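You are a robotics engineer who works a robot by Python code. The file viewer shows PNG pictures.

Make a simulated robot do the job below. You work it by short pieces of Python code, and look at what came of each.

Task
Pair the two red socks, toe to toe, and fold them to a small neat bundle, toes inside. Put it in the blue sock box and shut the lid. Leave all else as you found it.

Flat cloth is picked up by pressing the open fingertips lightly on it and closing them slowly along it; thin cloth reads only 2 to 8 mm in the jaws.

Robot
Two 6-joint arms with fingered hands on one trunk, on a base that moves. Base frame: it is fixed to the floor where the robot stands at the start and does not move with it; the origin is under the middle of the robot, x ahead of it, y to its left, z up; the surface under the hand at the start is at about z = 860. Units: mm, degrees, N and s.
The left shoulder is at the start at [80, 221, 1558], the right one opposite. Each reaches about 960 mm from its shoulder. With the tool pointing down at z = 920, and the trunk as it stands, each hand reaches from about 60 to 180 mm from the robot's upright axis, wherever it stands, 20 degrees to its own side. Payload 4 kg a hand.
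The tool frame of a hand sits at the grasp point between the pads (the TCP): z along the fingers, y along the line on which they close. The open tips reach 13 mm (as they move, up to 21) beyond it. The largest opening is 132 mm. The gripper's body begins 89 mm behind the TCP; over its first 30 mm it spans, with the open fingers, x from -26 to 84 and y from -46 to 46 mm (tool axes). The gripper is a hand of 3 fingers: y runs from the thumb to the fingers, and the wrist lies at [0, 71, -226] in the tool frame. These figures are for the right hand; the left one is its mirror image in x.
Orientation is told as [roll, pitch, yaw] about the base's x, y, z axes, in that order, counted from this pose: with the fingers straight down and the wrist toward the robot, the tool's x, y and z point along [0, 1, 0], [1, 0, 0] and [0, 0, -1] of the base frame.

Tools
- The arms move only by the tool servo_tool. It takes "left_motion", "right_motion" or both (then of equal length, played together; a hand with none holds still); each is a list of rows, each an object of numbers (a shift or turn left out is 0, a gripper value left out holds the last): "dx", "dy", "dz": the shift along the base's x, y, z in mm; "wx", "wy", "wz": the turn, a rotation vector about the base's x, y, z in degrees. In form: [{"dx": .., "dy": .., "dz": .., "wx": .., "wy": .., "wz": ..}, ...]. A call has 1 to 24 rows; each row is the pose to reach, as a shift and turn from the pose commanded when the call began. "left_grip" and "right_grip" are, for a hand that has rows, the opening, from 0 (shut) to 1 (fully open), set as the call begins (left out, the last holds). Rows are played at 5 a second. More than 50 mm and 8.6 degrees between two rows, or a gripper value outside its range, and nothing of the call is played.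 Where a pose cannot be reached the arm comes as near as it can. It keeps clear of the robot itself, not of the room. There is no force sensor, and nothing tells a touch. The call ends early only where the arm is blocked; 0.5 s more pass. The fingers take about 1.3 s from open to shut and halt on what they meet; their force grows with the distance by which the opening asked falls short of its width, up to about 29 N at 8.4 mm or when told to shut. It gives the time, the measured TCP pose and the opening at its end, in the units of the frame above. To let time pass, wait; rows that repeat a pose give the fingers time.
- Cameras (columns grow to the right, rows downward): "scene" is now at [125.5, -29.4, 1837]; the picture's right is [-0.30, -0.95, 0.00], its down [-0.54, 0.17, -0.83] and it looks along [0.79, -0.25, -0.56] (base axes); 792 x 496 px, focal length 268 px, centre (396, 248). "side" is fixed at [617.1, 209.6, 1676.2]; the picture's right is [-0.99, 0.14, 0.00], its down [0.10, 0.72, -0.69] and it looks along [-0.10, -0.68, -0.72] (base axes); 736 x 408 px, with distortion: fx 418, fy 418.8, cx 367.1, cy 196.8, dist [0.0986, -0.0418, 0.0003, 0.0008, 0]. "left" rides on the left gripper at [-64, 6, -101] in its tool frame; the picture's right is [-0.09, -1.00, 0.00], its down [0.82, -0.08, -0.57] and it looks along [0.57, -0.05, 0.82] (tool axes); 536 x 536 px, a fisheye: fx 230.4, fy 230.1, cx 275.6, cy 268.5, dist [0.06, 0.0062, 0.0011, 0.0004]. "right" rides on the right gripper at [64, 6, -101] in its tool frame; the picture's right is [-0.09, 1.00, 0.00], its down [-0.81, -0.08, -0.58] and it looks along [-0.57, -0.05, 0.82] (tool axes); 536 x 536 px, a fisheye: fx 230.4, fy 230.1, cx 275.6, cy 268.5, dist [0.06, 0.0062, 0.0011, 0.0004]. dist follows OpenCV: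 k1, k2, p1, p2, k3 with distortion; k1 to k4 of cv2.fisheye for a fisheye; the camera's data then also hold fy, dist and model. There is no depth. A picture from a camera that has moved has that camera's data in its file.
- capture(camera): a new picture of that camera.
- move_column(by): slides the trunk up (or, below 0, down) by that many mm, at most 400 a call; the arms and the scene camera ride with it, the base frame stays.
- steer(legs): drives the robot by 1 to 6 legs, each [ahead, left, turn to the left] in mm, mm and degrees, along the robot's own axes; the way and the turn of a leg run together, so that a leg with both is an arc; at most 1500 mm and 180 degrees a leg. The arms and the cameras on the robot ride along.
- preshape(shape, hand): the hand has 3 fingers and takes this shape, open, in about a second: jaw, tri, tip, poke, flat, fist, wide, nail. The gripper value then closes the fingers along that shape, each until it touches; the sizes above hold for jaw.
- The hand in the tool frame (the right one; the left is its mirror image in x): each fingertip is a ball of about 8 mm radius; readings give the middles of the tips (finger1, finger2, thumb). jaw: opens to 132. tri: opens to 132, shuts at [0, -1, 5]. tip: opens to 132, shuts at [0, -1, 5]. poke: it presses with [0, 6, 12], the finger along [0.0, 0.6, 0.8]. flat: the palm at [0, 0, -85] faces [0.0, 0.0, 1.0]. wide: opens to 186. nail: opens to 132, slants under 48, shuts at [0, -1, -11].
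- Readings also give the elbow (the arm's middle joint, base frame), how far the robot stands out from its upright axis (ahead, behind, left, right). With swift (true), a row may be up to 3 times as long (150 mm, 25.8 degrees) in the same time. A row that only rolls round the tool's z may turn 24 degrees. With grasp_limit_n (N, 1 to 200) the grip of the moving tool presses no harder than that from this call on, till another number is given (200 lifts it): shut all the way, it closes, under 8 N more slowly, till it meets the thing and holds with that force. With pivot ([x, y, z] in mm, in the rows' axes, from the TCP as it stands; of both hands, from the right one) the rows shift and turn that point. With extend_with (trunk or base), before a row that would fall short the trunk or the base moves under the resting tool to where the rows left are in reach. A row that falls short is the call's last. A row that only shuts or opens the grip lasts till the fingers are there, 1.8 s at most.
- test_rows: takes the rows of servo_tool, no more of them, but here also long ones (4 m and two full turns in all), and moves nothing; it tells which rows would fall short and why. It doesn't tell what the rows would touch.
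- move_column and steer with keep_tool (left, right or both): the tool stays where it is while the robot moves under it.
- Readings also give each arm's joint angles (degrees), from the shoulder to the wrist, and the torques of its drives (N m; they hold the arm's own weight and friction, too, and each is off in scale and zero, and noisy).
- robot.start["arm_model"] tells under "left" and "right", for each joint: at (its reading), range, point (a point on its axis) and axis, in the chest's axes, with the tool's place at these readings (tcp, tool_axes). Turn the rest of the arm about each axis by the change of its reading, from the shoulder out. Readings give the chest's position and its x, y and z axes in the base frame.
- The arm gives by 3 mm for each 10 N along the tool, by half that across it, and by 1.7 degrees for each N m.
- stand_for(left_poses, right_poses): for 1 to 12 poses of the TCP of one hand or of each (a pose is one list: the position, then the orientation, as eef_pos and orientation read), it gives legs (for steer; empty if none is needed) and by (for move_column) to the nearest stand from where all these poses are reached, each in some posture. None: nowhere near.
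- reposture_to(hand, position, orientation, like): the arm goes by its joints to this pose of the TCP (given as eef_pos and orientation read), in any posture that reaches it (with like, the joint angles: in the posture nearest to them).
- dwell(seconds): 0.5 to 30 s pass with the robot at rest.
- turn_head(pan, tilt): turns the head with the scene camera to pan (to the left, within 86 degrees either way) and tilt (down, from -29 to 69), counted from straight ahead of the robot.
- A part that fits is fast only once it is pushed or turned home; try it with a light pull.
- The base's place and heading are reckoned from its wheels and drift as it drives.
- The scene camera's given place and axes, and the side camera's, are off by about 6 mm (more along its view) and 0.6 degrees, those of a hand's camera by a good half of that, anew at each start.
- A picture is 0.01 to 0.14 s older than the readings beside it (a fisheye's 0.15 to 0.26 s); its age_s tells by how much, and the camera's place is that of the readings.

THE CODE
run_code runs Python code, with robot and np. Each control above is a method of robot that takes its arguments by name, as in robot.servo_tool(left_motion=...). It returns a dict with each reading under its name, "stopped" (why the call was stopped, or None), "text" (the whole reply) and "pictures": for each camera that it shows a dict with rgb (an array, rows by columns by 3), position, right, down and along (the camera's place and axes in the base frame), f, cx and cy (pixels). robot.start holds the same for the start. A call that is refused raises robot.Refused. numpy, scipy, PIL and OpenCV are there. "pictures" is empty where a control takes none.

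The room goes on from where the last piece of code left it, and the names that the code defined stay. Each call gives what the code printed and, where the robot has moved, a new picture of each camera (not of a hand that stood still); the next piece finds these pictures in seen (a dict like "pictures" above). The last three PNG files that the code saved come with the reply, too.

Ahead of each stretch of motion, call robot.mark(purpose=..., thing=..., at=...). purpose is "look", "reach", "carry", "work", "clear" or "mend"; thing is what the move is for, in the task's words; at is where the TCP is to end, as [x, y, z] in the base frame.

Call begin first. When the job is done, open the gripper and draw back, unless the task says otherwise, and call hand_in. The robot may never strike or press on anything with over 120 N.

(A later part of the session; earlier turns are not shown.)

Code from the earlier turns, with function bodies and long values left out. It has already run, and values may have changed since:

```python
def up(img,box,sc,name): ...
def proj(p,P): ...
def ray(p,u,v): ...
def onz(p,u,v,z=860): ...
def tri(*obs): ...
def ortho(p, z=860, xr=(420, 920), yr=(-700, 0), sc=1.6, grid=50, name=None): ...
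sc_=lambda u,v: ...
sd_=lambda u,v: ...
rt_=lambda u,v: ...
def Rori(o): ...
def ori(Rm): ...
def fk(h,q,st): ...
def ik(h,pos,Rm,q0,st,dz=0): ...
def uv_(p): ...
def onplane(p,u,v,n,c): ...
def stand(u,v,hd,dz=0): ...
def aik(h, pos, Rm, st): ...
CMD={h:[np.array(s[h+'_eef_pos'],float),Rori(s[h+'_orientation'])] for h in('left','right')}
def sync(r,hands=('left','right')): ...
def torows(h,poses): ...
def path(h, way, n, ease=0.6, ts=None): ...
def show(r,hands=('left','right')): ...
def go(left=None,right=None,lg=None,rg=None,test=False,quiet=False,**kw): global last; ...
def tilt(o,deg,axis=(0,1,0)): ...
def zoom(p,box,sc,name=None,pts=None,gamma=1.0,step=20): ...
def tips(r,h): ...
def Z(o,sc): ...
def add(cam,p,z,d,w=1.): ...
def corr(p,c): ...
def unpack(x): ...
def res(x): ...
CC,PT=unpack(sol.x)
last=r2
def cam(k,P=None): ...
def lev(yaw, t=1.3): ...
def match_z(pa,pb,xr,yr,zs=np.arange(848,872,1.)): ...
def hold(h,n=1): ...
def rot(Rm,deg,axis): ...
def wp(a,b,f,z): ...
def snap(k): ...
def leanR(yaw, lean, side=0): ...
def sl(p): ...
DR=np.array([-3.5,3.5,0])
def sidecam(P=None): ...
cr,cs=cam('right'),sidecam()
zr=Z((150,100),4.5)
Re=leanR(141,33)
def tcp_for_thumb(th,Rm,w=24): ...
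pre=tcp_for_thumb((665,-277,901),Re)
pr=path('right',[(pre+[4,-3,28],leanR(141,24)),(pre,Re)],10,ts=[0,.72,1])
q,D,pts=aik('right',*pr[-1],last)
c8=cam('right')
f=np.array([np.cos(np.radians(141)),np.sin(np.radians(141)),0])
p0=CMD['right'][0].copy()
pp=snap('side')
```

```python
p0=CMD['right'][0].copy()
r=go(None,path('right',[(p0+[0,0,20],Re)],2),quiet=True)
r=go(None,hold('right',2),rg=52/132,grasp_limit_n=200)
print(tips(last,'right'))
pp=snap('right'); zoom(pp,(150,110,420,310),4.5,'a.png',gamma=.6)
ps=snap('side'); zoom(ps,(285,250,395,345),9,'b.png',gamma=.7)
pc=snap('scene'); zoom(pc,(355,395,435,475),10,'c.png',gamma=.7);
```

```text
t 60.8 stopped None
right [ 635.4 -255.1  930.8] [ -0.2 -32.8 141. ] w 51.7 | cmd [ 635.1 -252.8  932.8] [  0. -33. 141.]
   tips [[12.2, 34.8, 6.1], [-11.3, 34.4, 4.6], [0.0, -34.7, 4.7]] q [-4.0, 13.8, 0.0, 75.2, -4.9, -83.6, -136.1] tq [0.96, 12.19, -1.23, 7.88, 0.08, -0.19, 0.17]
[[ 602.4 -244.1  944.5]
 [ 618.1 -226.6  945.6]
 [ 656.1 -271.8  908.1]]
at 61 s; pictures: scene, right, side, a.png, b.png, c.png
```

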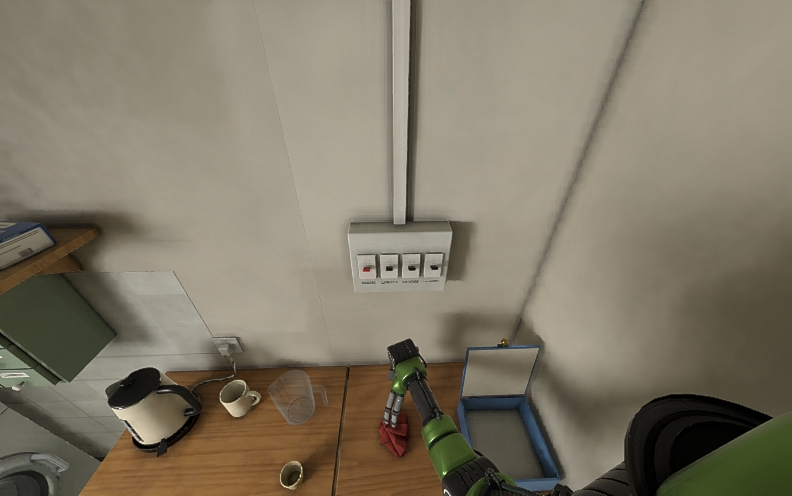

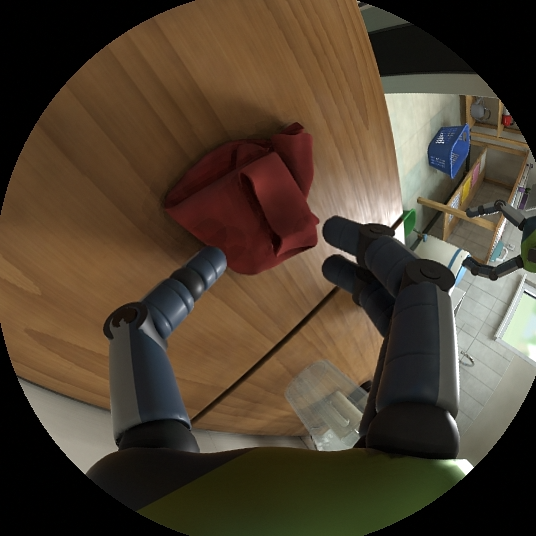

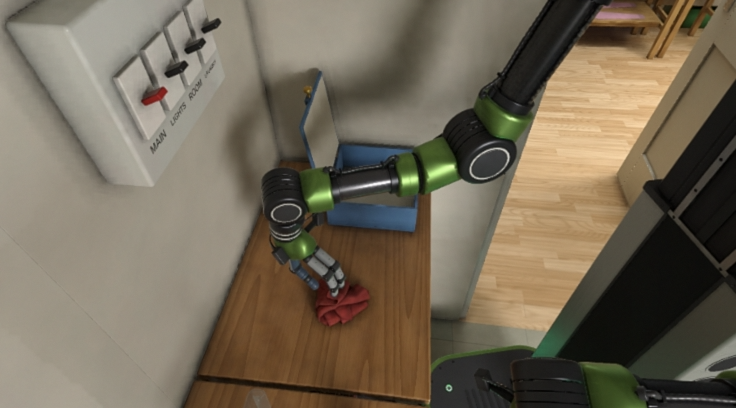

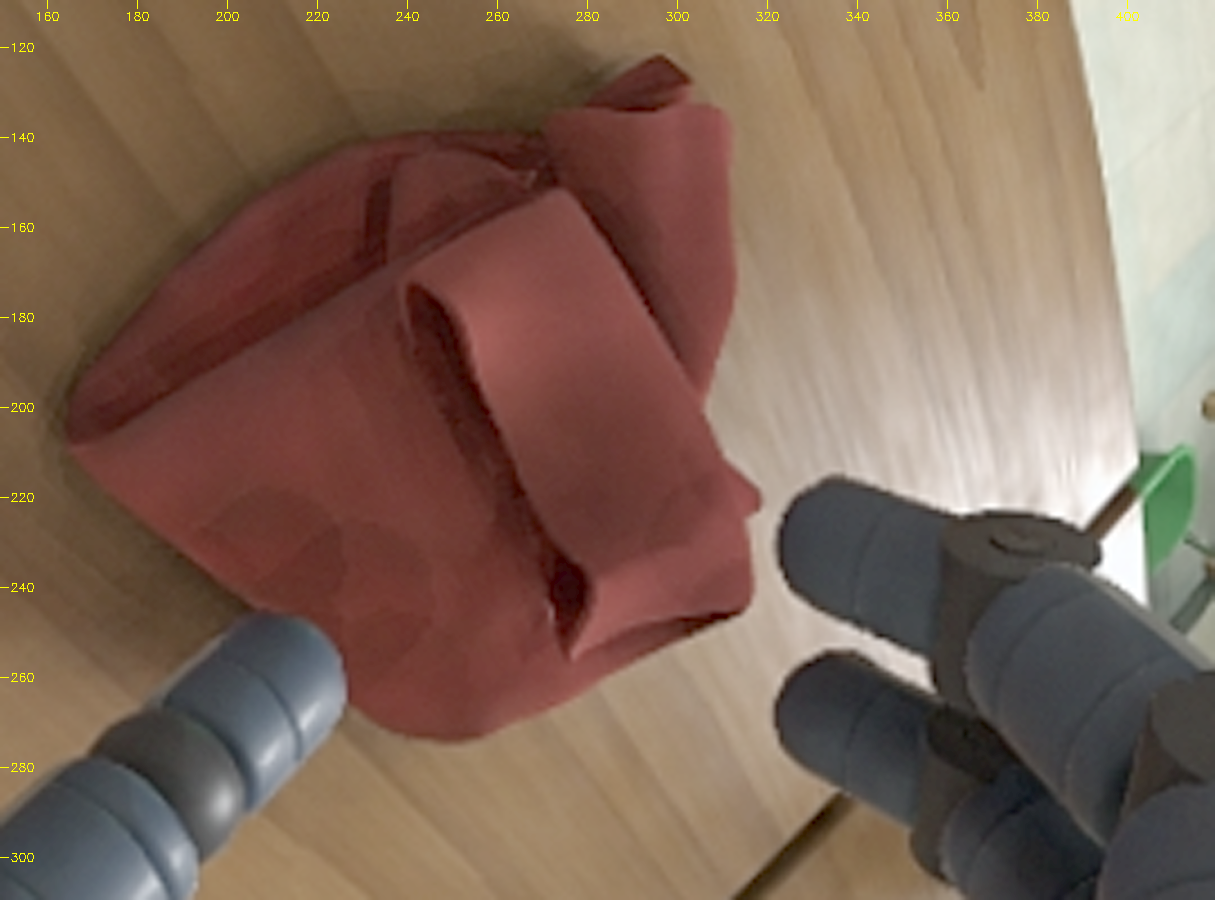

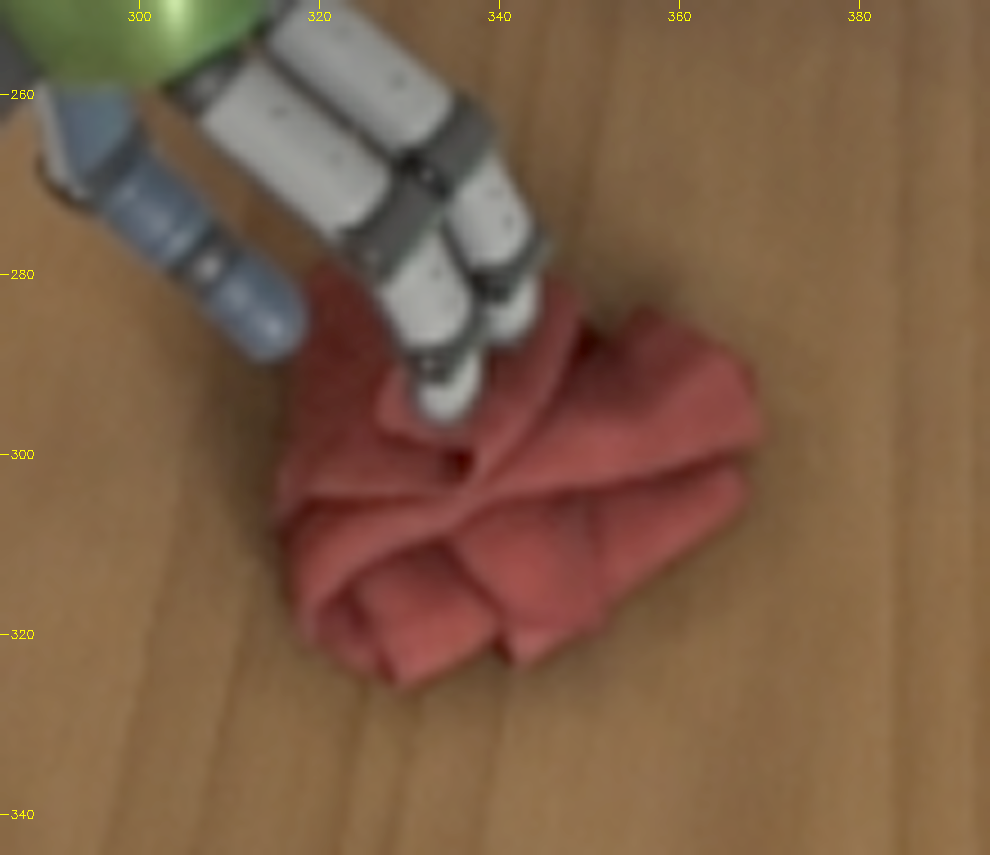

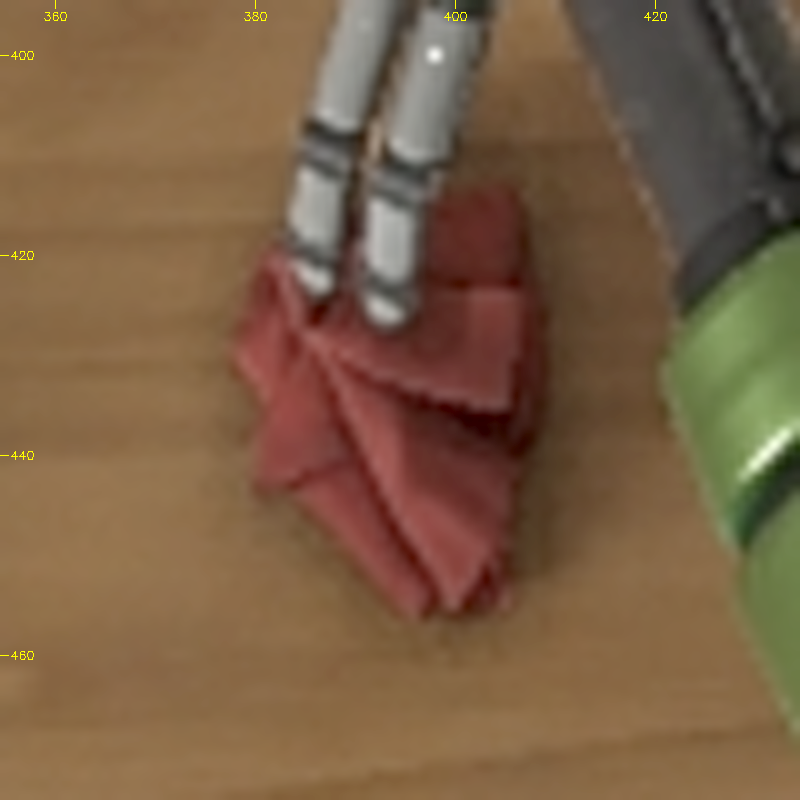

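```python
P9={k:dict(v) for k,v in seen.items()}
cr,cs,cc=cam('right'),sidecam(),cam('scene')
zr=Z((150,110),4.5); zs=Z((285,250),9); zc=Z((355,395),10)
# the scene camera's offset, from the box corners seen now
print('scene check',[ (n,(proj(cc,PT[n]+DR)).round(1)) for n in ('rFL','rFR','lTL','knob')])
F={'end outer':[(cr,zr(408,283)),(cc,zc(522,290))],'end inner':[(cr,zr(573,660)),(cs,zs(378,410))],
'apex outer':[(cr,zr(563,188)),(cs,zs(585,315)),(cc,zc(505,410))],'apex inner':[(cr,zr(750,605)),(cs,zs(472,485))],
'fold2 outer':[(cr,zr(68,440)),(cc,zc(510,188))],'B toe tip':[(cr,zr(762,505)),(cs,zs(605,615)),(cc,zc(257,490))],
'B corner':[(cs,zs(402,685)),(cc,zc(235,355))],'fold1 outer':[(cs,zs(745,490)),(cc,zc(420,617))],'B cuff':[(cr,zr(728,112)),(cs,zs(760,430)),(cc,zc(455,610))],
'B toe root R':[(cs,zs(592,505)),(cc,zc(350,462))]}
for n,o in F.items(): print(n,tri(*[(p,*x) for p,x in o]))
ortho(cr,z=900,xr=(520,700),yr=(-340,-160),sc=5,grid=20,name='a.png')
ortho(cc,z=885,xr=(520,700),yr=(-340,-160),sc=5,grid=20,name='b.png')
ortho(cs,z=880,xr=(520,700),yr=(-340,-160),sc=5,grid=20,name='c.png');
```

```text
scene check [('rFL', array([479.4, 482.6])), ('rFR', array([560.6, 478.3])), ('lTL', array([466.3, 346.9])), ('knob', array([503.5, 340.4]))]
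end outer (array([ 608.1, -288.2,  902.7]), [0.5, 0.5])
end inner (array([ 633.5, -238.9,  911.7]), [0.4, 0.4])
apex outer (array([ 582.2, -273. ,  888.6]), [1.9, 2.4, 1.7])
apex inner (array([ 612.3, -216.8,  912.7]), [2.3, 2.3])
fold2 outer (array([ 650.4, -300.8,  868.7]), [1.2, 1.2])
B toe tip (array([ 587.5, -196.5,  882.2]), [0.4, 0.6, 0.8])
B corner (array([ 634.9, -200.4,  856.1]), [0.3, 0.3])
fold1 outer (array([ 549.5, -237.2,  856.5]), [0.3, 0.3])
B cuff (array([ 542.7, -246.9,  870. ]), [4.0, 2.8, 1.3])
B toe root R (array([ 587. , -226. ,  879.1]), [0.4, 0.4])
at 61 s; pictures: a.png, b.png, c.png
```

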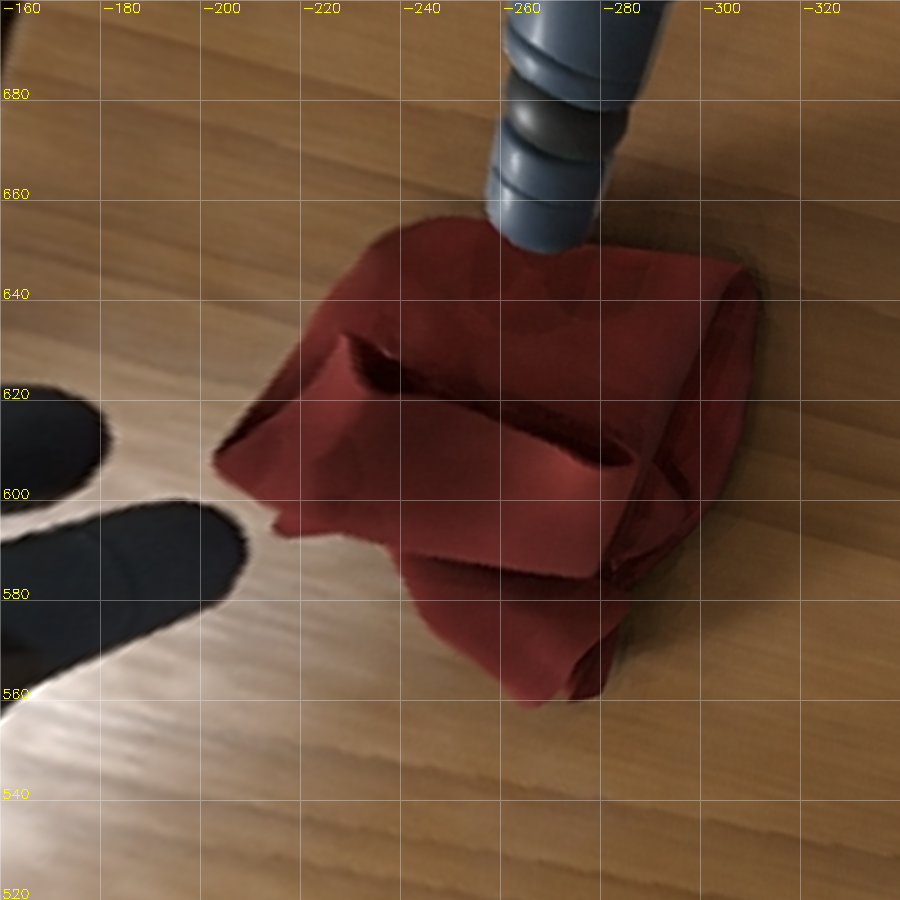

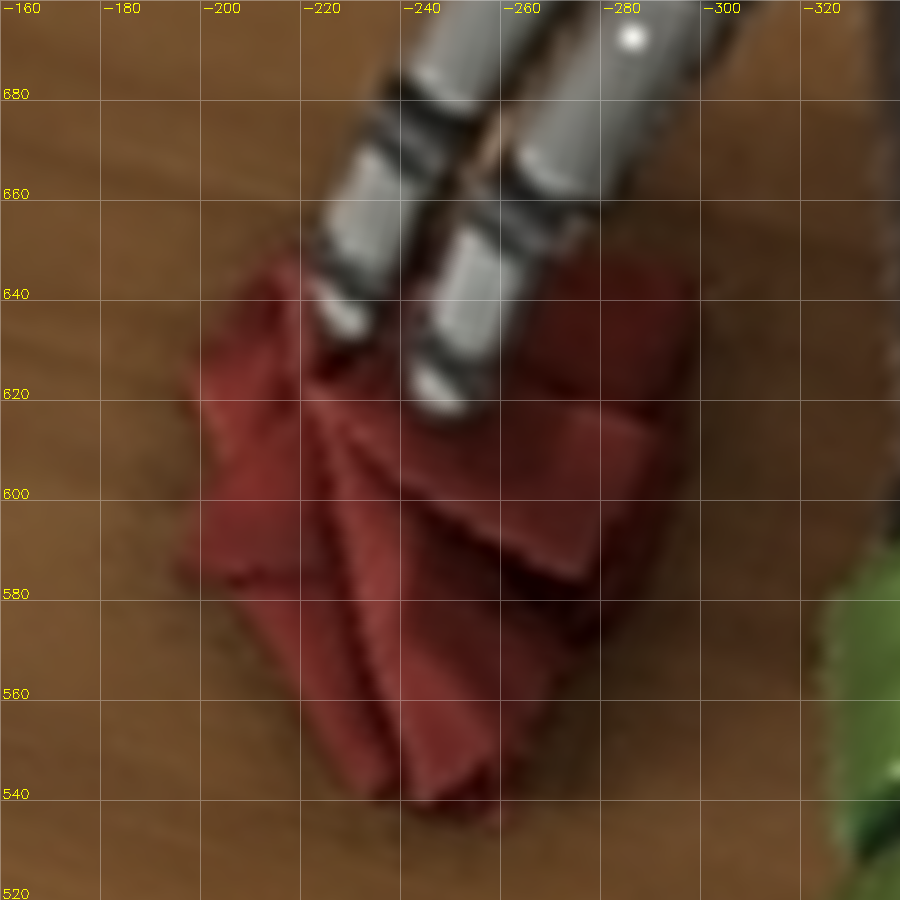

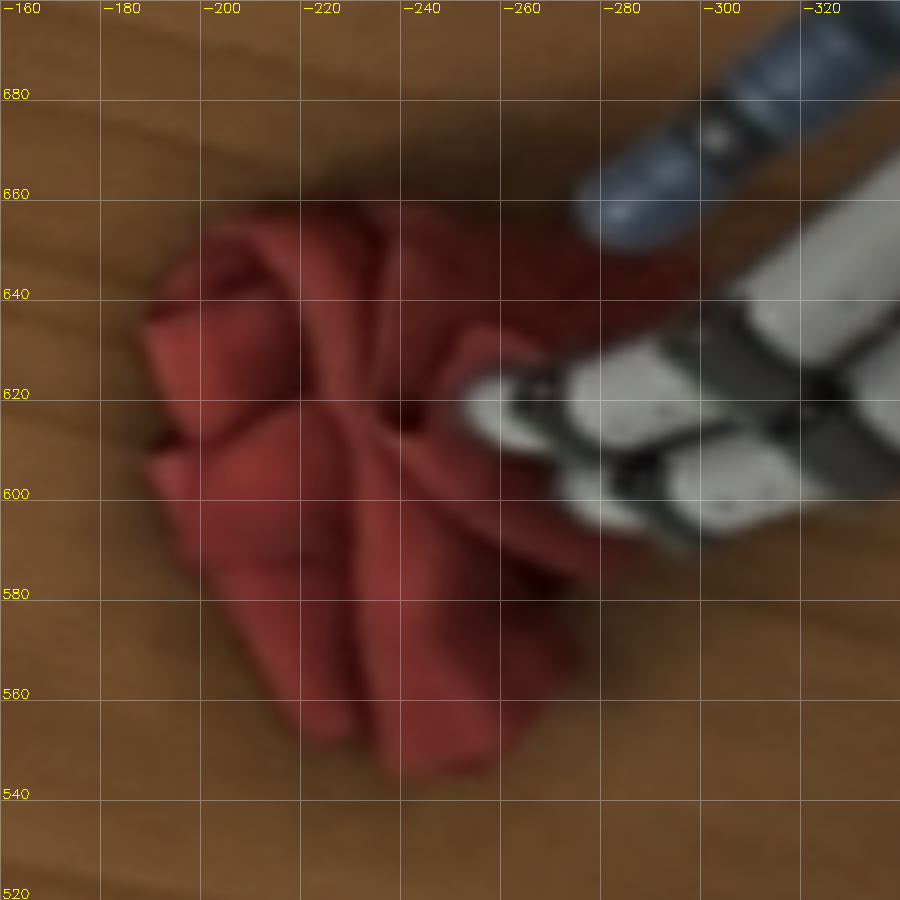

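```python
robot.mark(purpose='mend',thing='red socks, to lay them flat again',at=[653,-271,876])
Rf=leanR(168,10)
pr=path('right',[((661,-271,925),leanR(160,17)),((654,-271,900),Rf),((654,-271,876.5),Rf)],10,ts=[0,.42,.72,1])
q,D,pts=aik('right',*pr[-1],last);print(q,D,uv_(pts[3]),uv_(pts[5]))
r=go(None,pr,rg=27/132)
print(tips(last,'right'))
pp=snap('right'); zoom(pp,(150,130,470,350),4,'a.png',gamma=.6)
ps=snap('side'); zoom(ps,(285,250,395,345),9,'b.png',gamma=.7);
```

```text
[  -8.6    6.7    0.    76.   -12.6  -55.1 -154.3] 612.1285492748472 [ 363.9 -233.8 1191.4] [ 670.7 -100.3 1110.9]
t 63.3 stopped None
right [ 654.1 -271.1  880.3] [ -0.3 -10.2 167.9] w 28.4 | cmd [ 654.  -271.   876.5] [  0. -10. 168.]
   tips [[12.2, 21.0, 4.6], [-11.6, 20.9, 2.9], [-0.2, -22.5, 3.7]] q [-8.5, 6.3, 0.0, 77.3, -12.2, -56.0, -154.4] tq [1.38, 6.26, -1.41, 3.4, 0.01, -0.01, 0.03]
[[ 630.5 -278.5  879.4]
 [ 635.9 -255.3  881.2]
 [ 675.2 -275.4  872.7]]
at 64 s; pictures: scene, right, side, a.png, b.png
```

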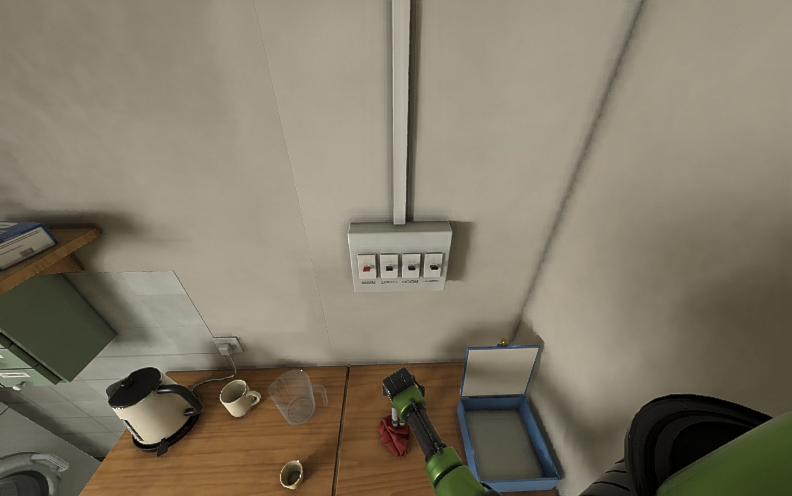

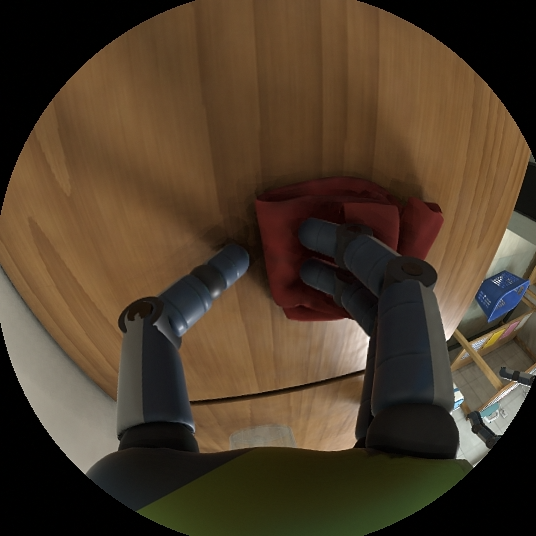

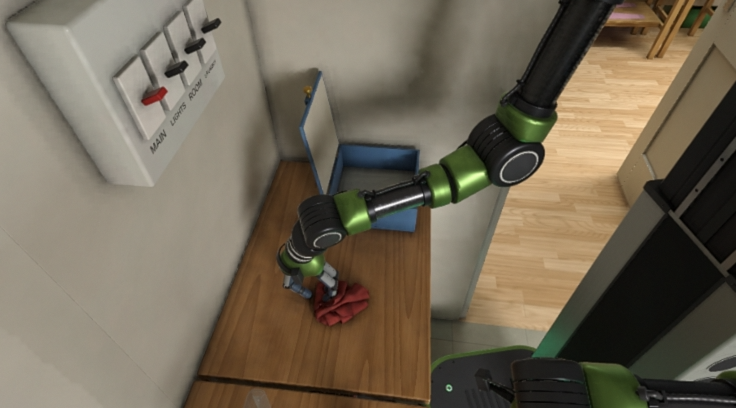

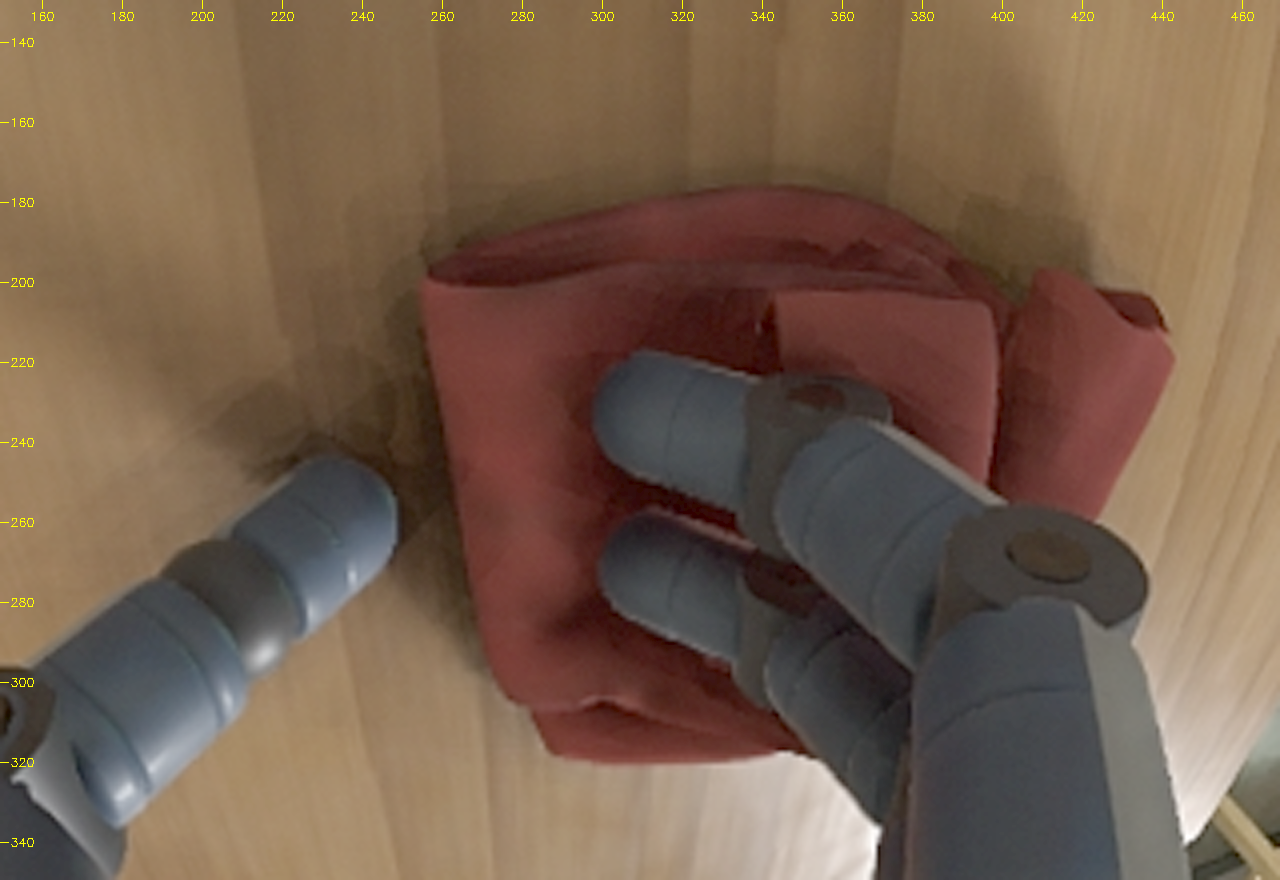

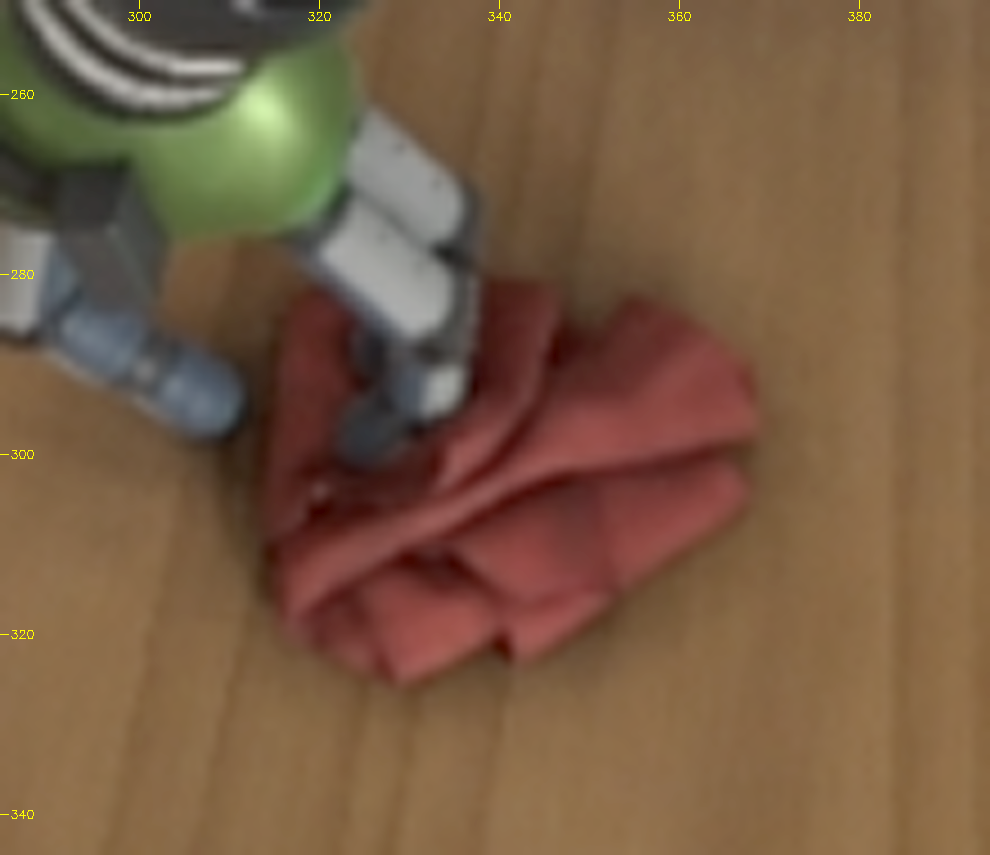

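```python
Fc=np.array([633.2,-266.9,878.0])
pr=[]
for i in range(7):
    Rm=leanR(168,min(13,10+1.5*(i+1)) if i<3 else 13-1.5*(i-2))
    yf=max(9,21-2.1*(i+1))
    pr.append((Fc-Rm@np.array([0,yf,4.0]),Rm))
r=go(None,pr,rg=0,grasp_limit_n=7.9)
pp=snap('right'); zoom(pp,(150,130,470,350),4,'a.png',gamma=.6)
ps=snap('side'); zoom(ps,(285,250,395,345),9,'b.png',gamma=.7);
```

```text
t 65.7 stopped None
right [ 642.7 -270.7  881.5] [ -0.3  -7.1 168.2] w 0.0 | cmd [ 642.4 -268.9  880.9] [  0.  -7. 168.]
   tips [[12.6, 4.3, 8.4], [-11.9, 6.0, 3.9], [-0.1, -8.6, 5.0]] q [-9.6, 2.4, 0.0, 82.1, -14.2, -54.3, -152.7] tq [-0.11, 6.73, -1.29, 5.65, 0.14, 0.2, 0.25]
at 66 s; pictures: scene, right, side, a.png, b.png
```

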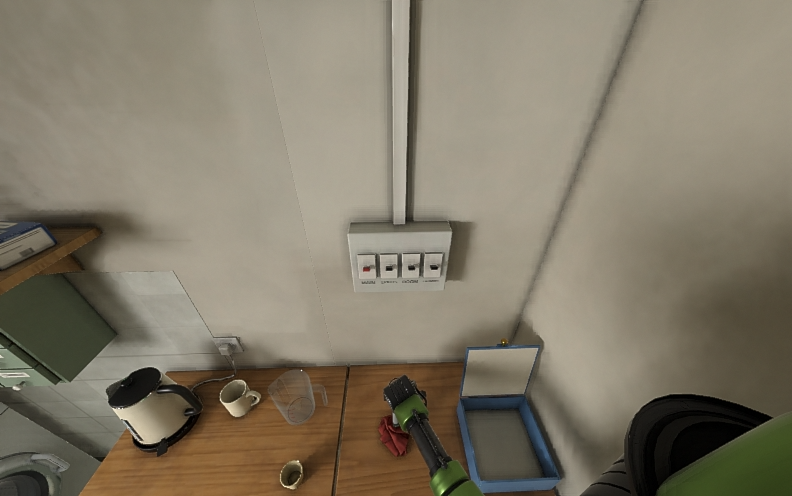

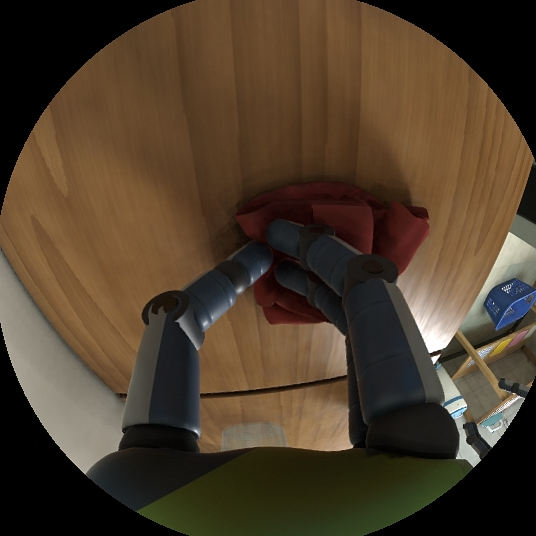

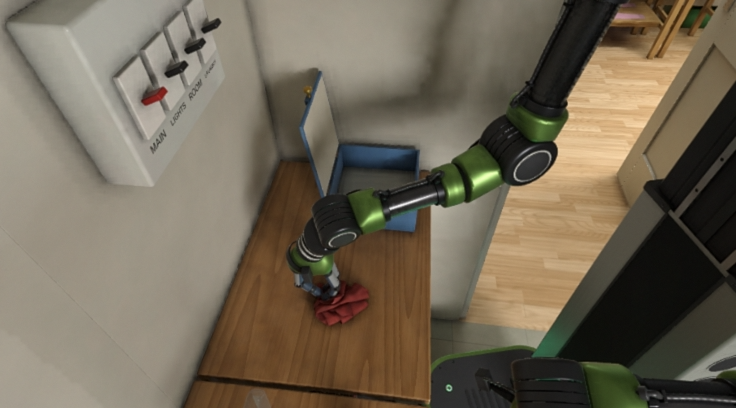

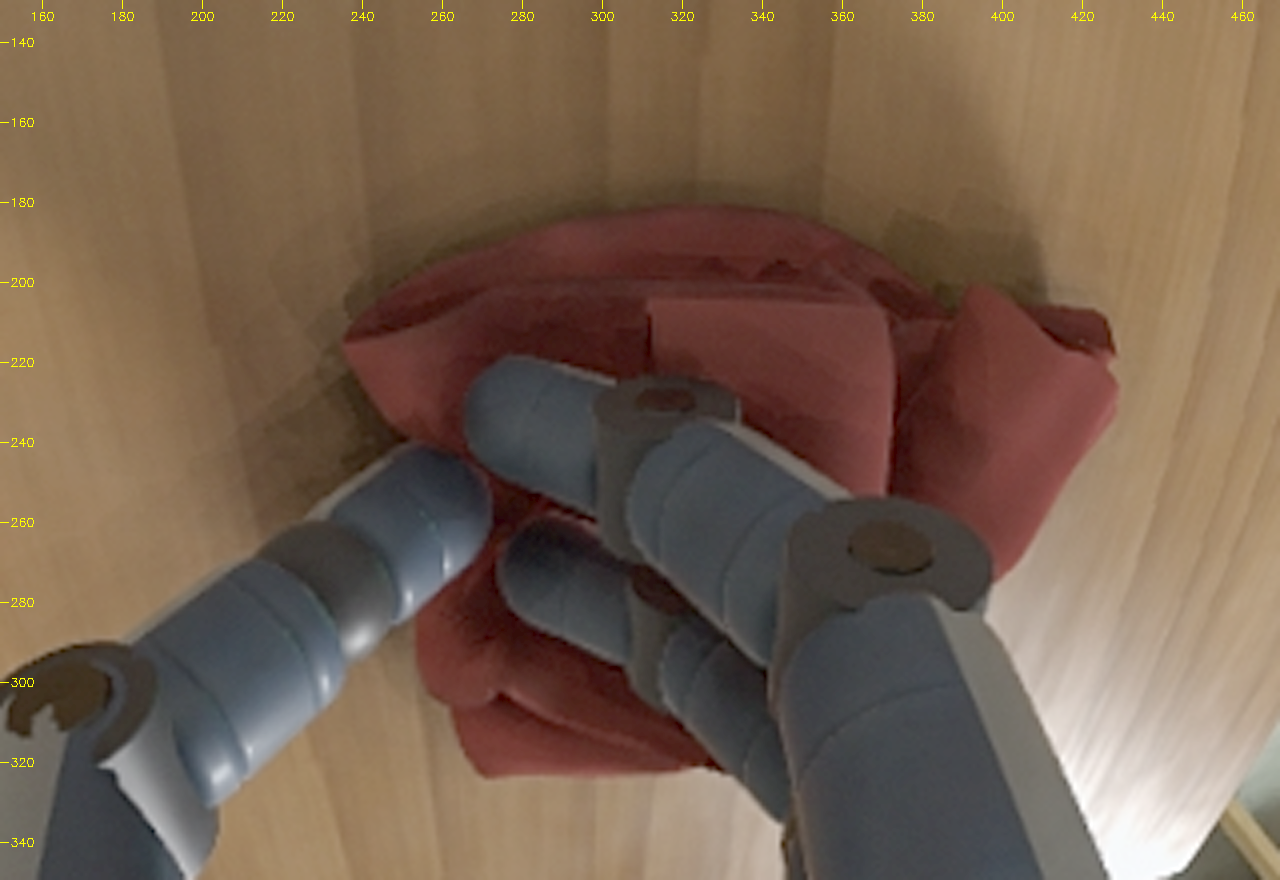

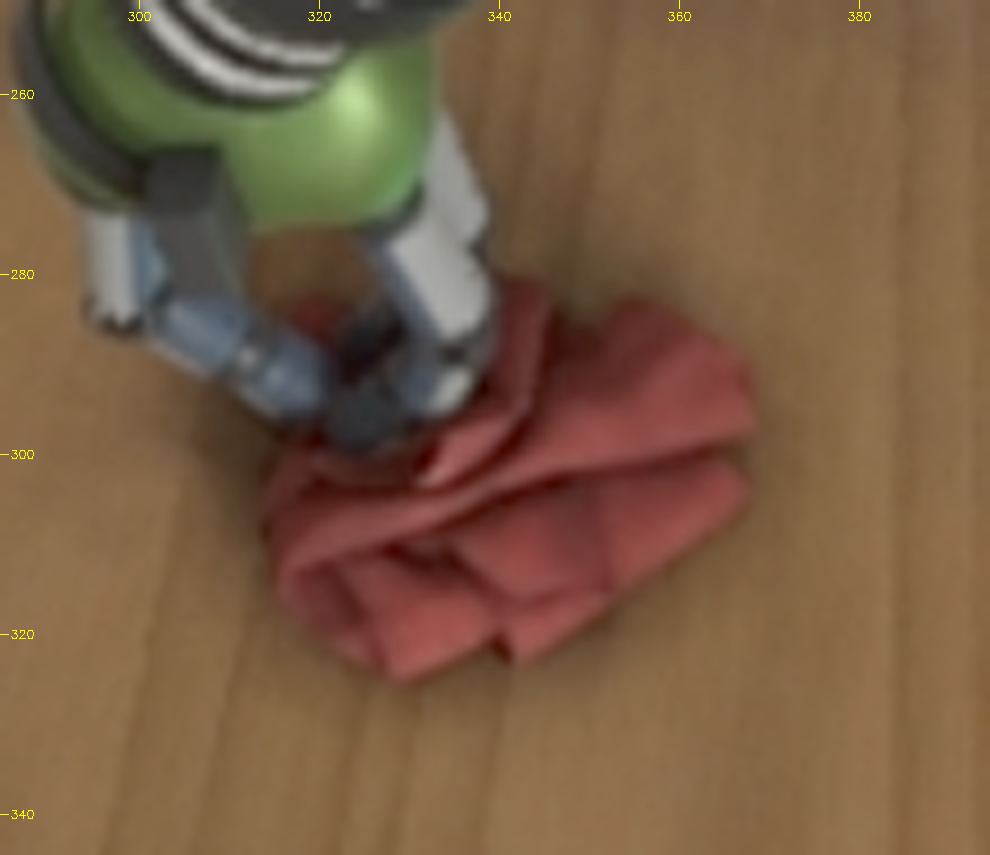

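```python
def two_level(w,zf,zt,Fxy,yaw=168,press=2.0):
    d=w+17.0
    ln=np.degrees(np.arcsin((zf-zt)/d))
    Rm=leanR(yaw,ln)
    return np.array([Fxy[0],Fxy[1],zf-press])-Rm@np.array([0,w/2+8,4.3]),Rm
Fxy=(633.2,-266.9)
r=go(None,path('right',[two_level(30,879.5,867,Fxy)],3),rg=30/132,grasp_limit_n=200)
print(tips(last,'right'))
pp=snap('right'); zoom(pp,(150,130,470,350),4,'a.png',gamma=.6);
```

```text
t 66.9 stopped None
right [ 657.1 -272.7  877.7] [ -0.2 -15.  168.3] w 32.2 | cmd [ 656.  -271.7  875.5] [  0.  -15.4 168. ]
   tips [[12.4, 24.2, 5.2], [-12.1, 28.5, 4.6], [0.8, -19.7, 2.9]] q [-7.3, 9.6, 0.0, 73.1, -9.2, -59.3, -157.4] tq [1.38, 8.31, -1.02, 5.49, -0.45, 0.23, 0.05]
[[ 630.4 -279.8  878.9]
 [ 631.4 -255.   880.7]
 [ 674.8 -277.2  869.8]]
at 67 s; pictures: scene, right, side, a.png
```

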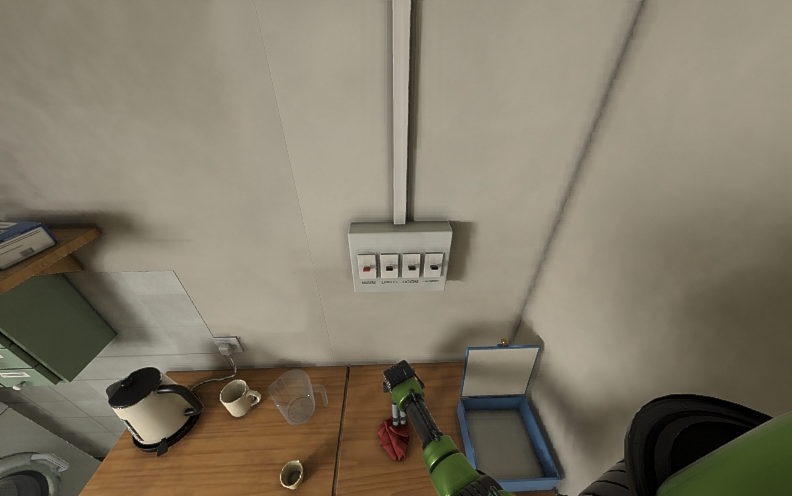

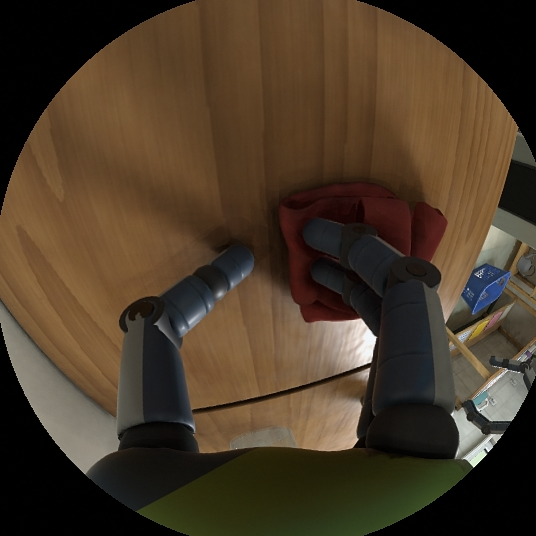

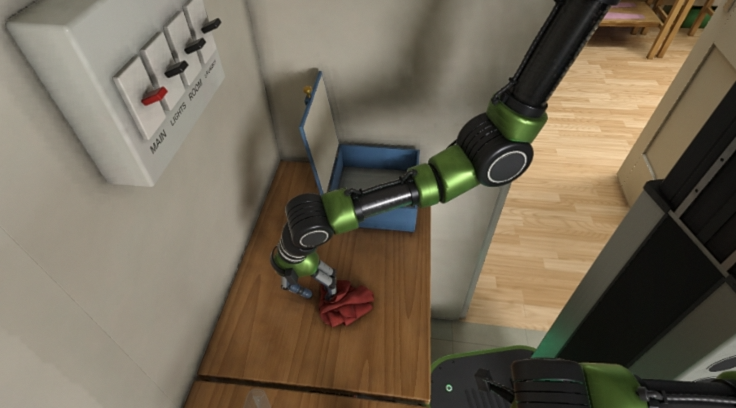

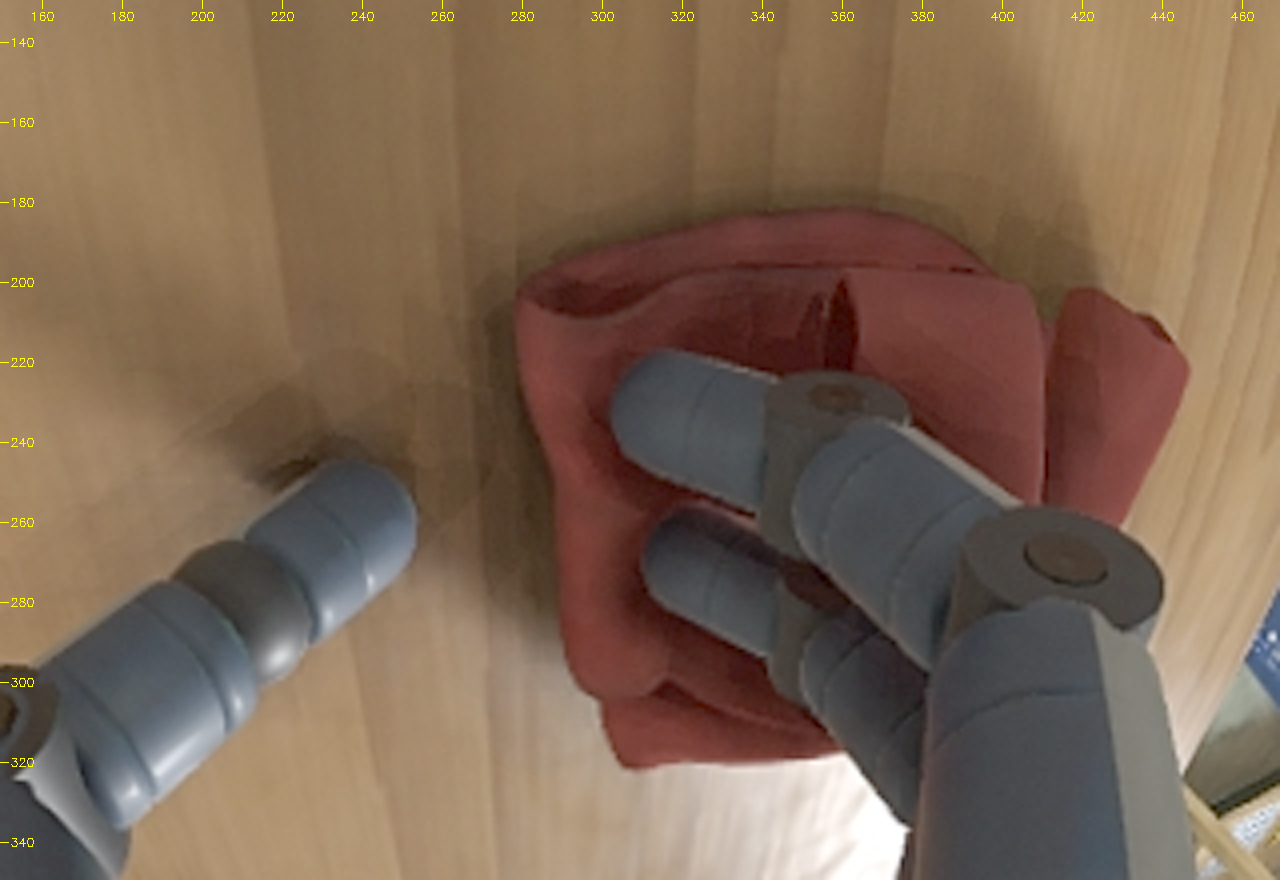

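```python
fw=np.array([np.cos(np.radians(168)),np.sin(np.radians(168)),0])
Fxy=np.array([631,-267.5])+fw[:2]*12
p1,R1=two_level(30,879.5,869,Fxy,press=1.5)
p0=CMD['right'][0].copy()
pr=[(p0+[0,0,13],R1),(p0+fw*4+[0,0,25],R1),(p1+[0,0,24],R1),(p1+[0,0,12],R1),(p1+[0,0,3],R1),(p1,R1)]
r=go(None,pr)
print(tips(last,'right'))
pp=snap('right'); zoom(pp,(150,130,470,350),4,'a.png',gamma=.6)
ps=snap('side'); zoom(ps,(285,250,395,345),9,'b.png',gamma=.7);
```

```text
t 68.8 stopped None
right [ 645.2 -270.9  880. ] [ -0.1 -12.6 168.1] w 31.5 | cmd [ 642.1 -269.9  877.1] [  0.  -12.9 168. ]
   tips [[12.0, 23.4, 5.1], [-11.9, 23.8, 4.6], [0.6, -22.9, 3.6]] q [-8.4, 6.3, 0.0, 77.4, -11.0, -58.3, -155.6] tq [-0.5, 6.19, -1.0, 4.29, 0.53, -0.21, 0.37]
[[ 619.3 -277.7  880.1]
 [ 624.  -254.3  880.7]
 [ 666.2 -275.9  871.5]]
at 69 s; pictures: scene, right, side, a.png, b.png
```

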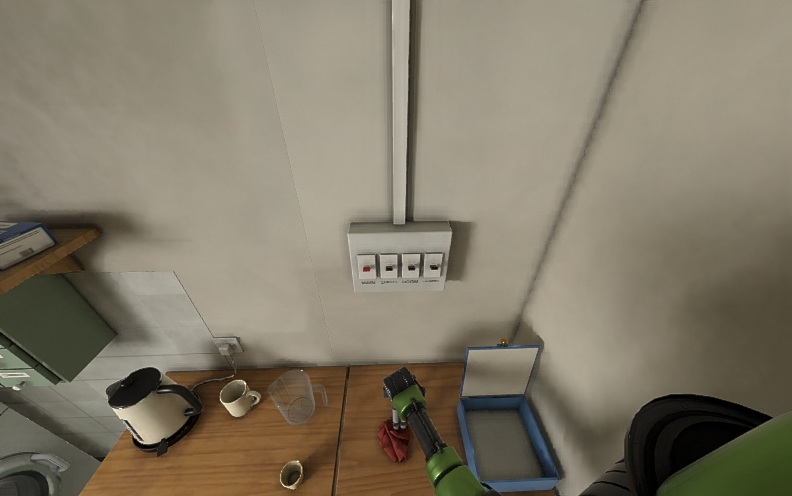

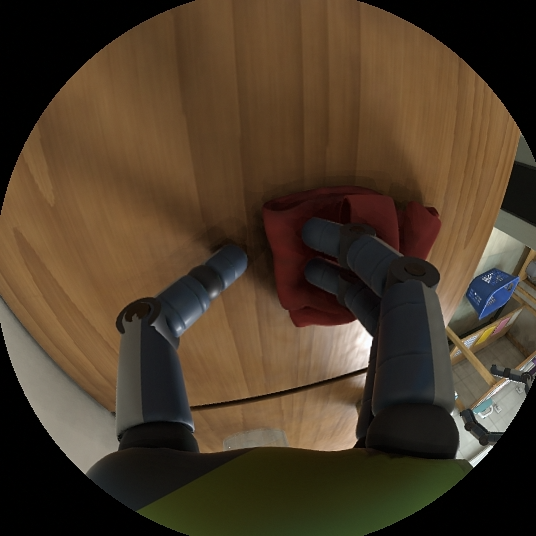

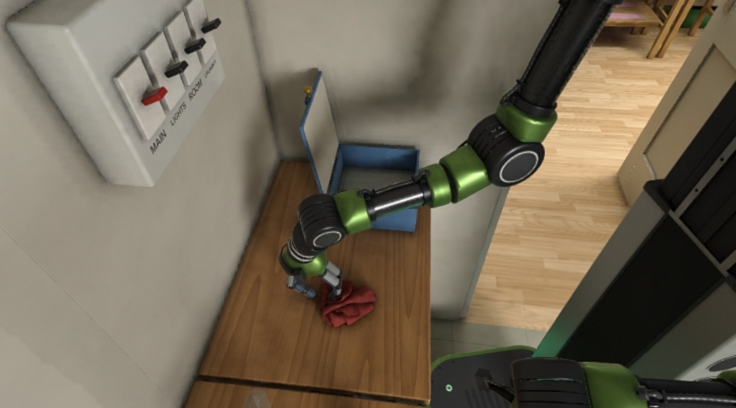

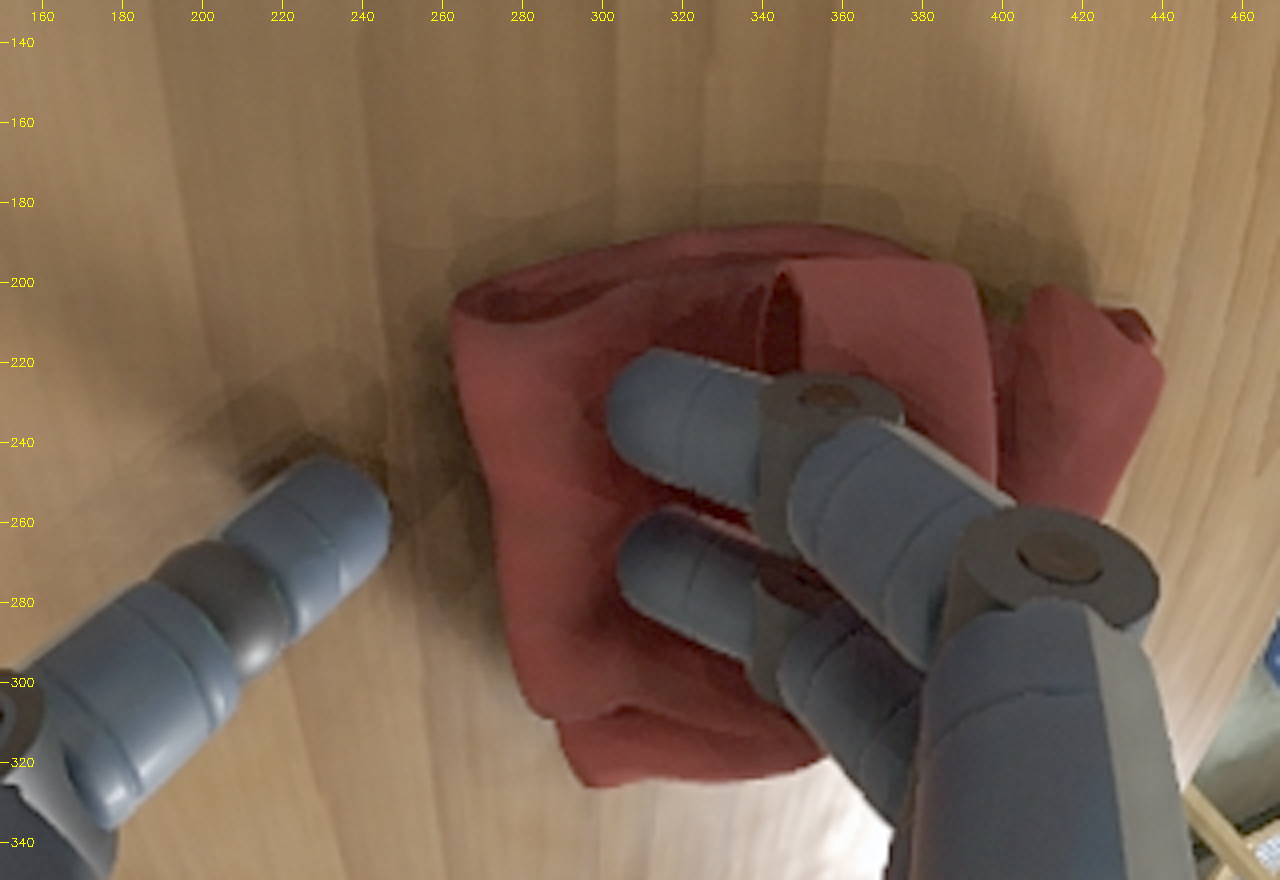

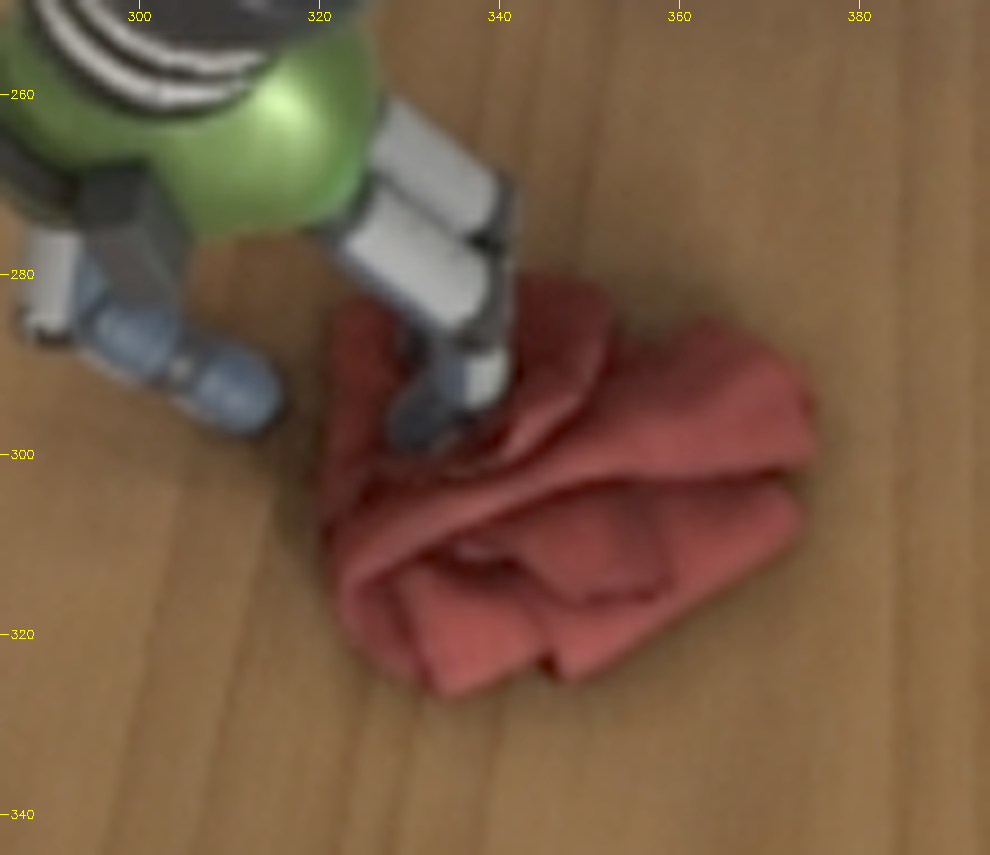

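```python
def thumb_fixed(w,T,dz,yaw=168,mx=33):
    ln=min(mx,np.degrees(np.arcsin(dz/(w+16.5))))
    Rm=leanR(yaw,ln)
    return np.array(T,float)-Rm@np.array([0,-(w/2+8),3.7]),Rm
T=(663.5,-275,867.3)
for w in (17,7):
    r=go(None,path('right',[thumb_fixed(w,T,12.3)],2,ease=0),rg=w/132,quiet=True)
    print(r['right_gripper_width'],tips(last,'right').round(1).tolist())
pp=snap('right'); zoom(pp,(150,130,470,350),4,'a.png',gamma=.6)
ps=snap('side'); zoom(ps,(285,250,395,345),9,'b.png',gamma=.7);
```

```text
14.6 [[638.3, -284.6, 877.9], [639.4, -260.5, 877.6], [654.5, -275.3, 875.3]]
6.5 [[646.6, -284.9, 876.4], [650.6, -260.1, 877.0], [657.8, -275.2, 874.7]]
at 72 s; pictures: scene, right, side, a.png, b.png
```

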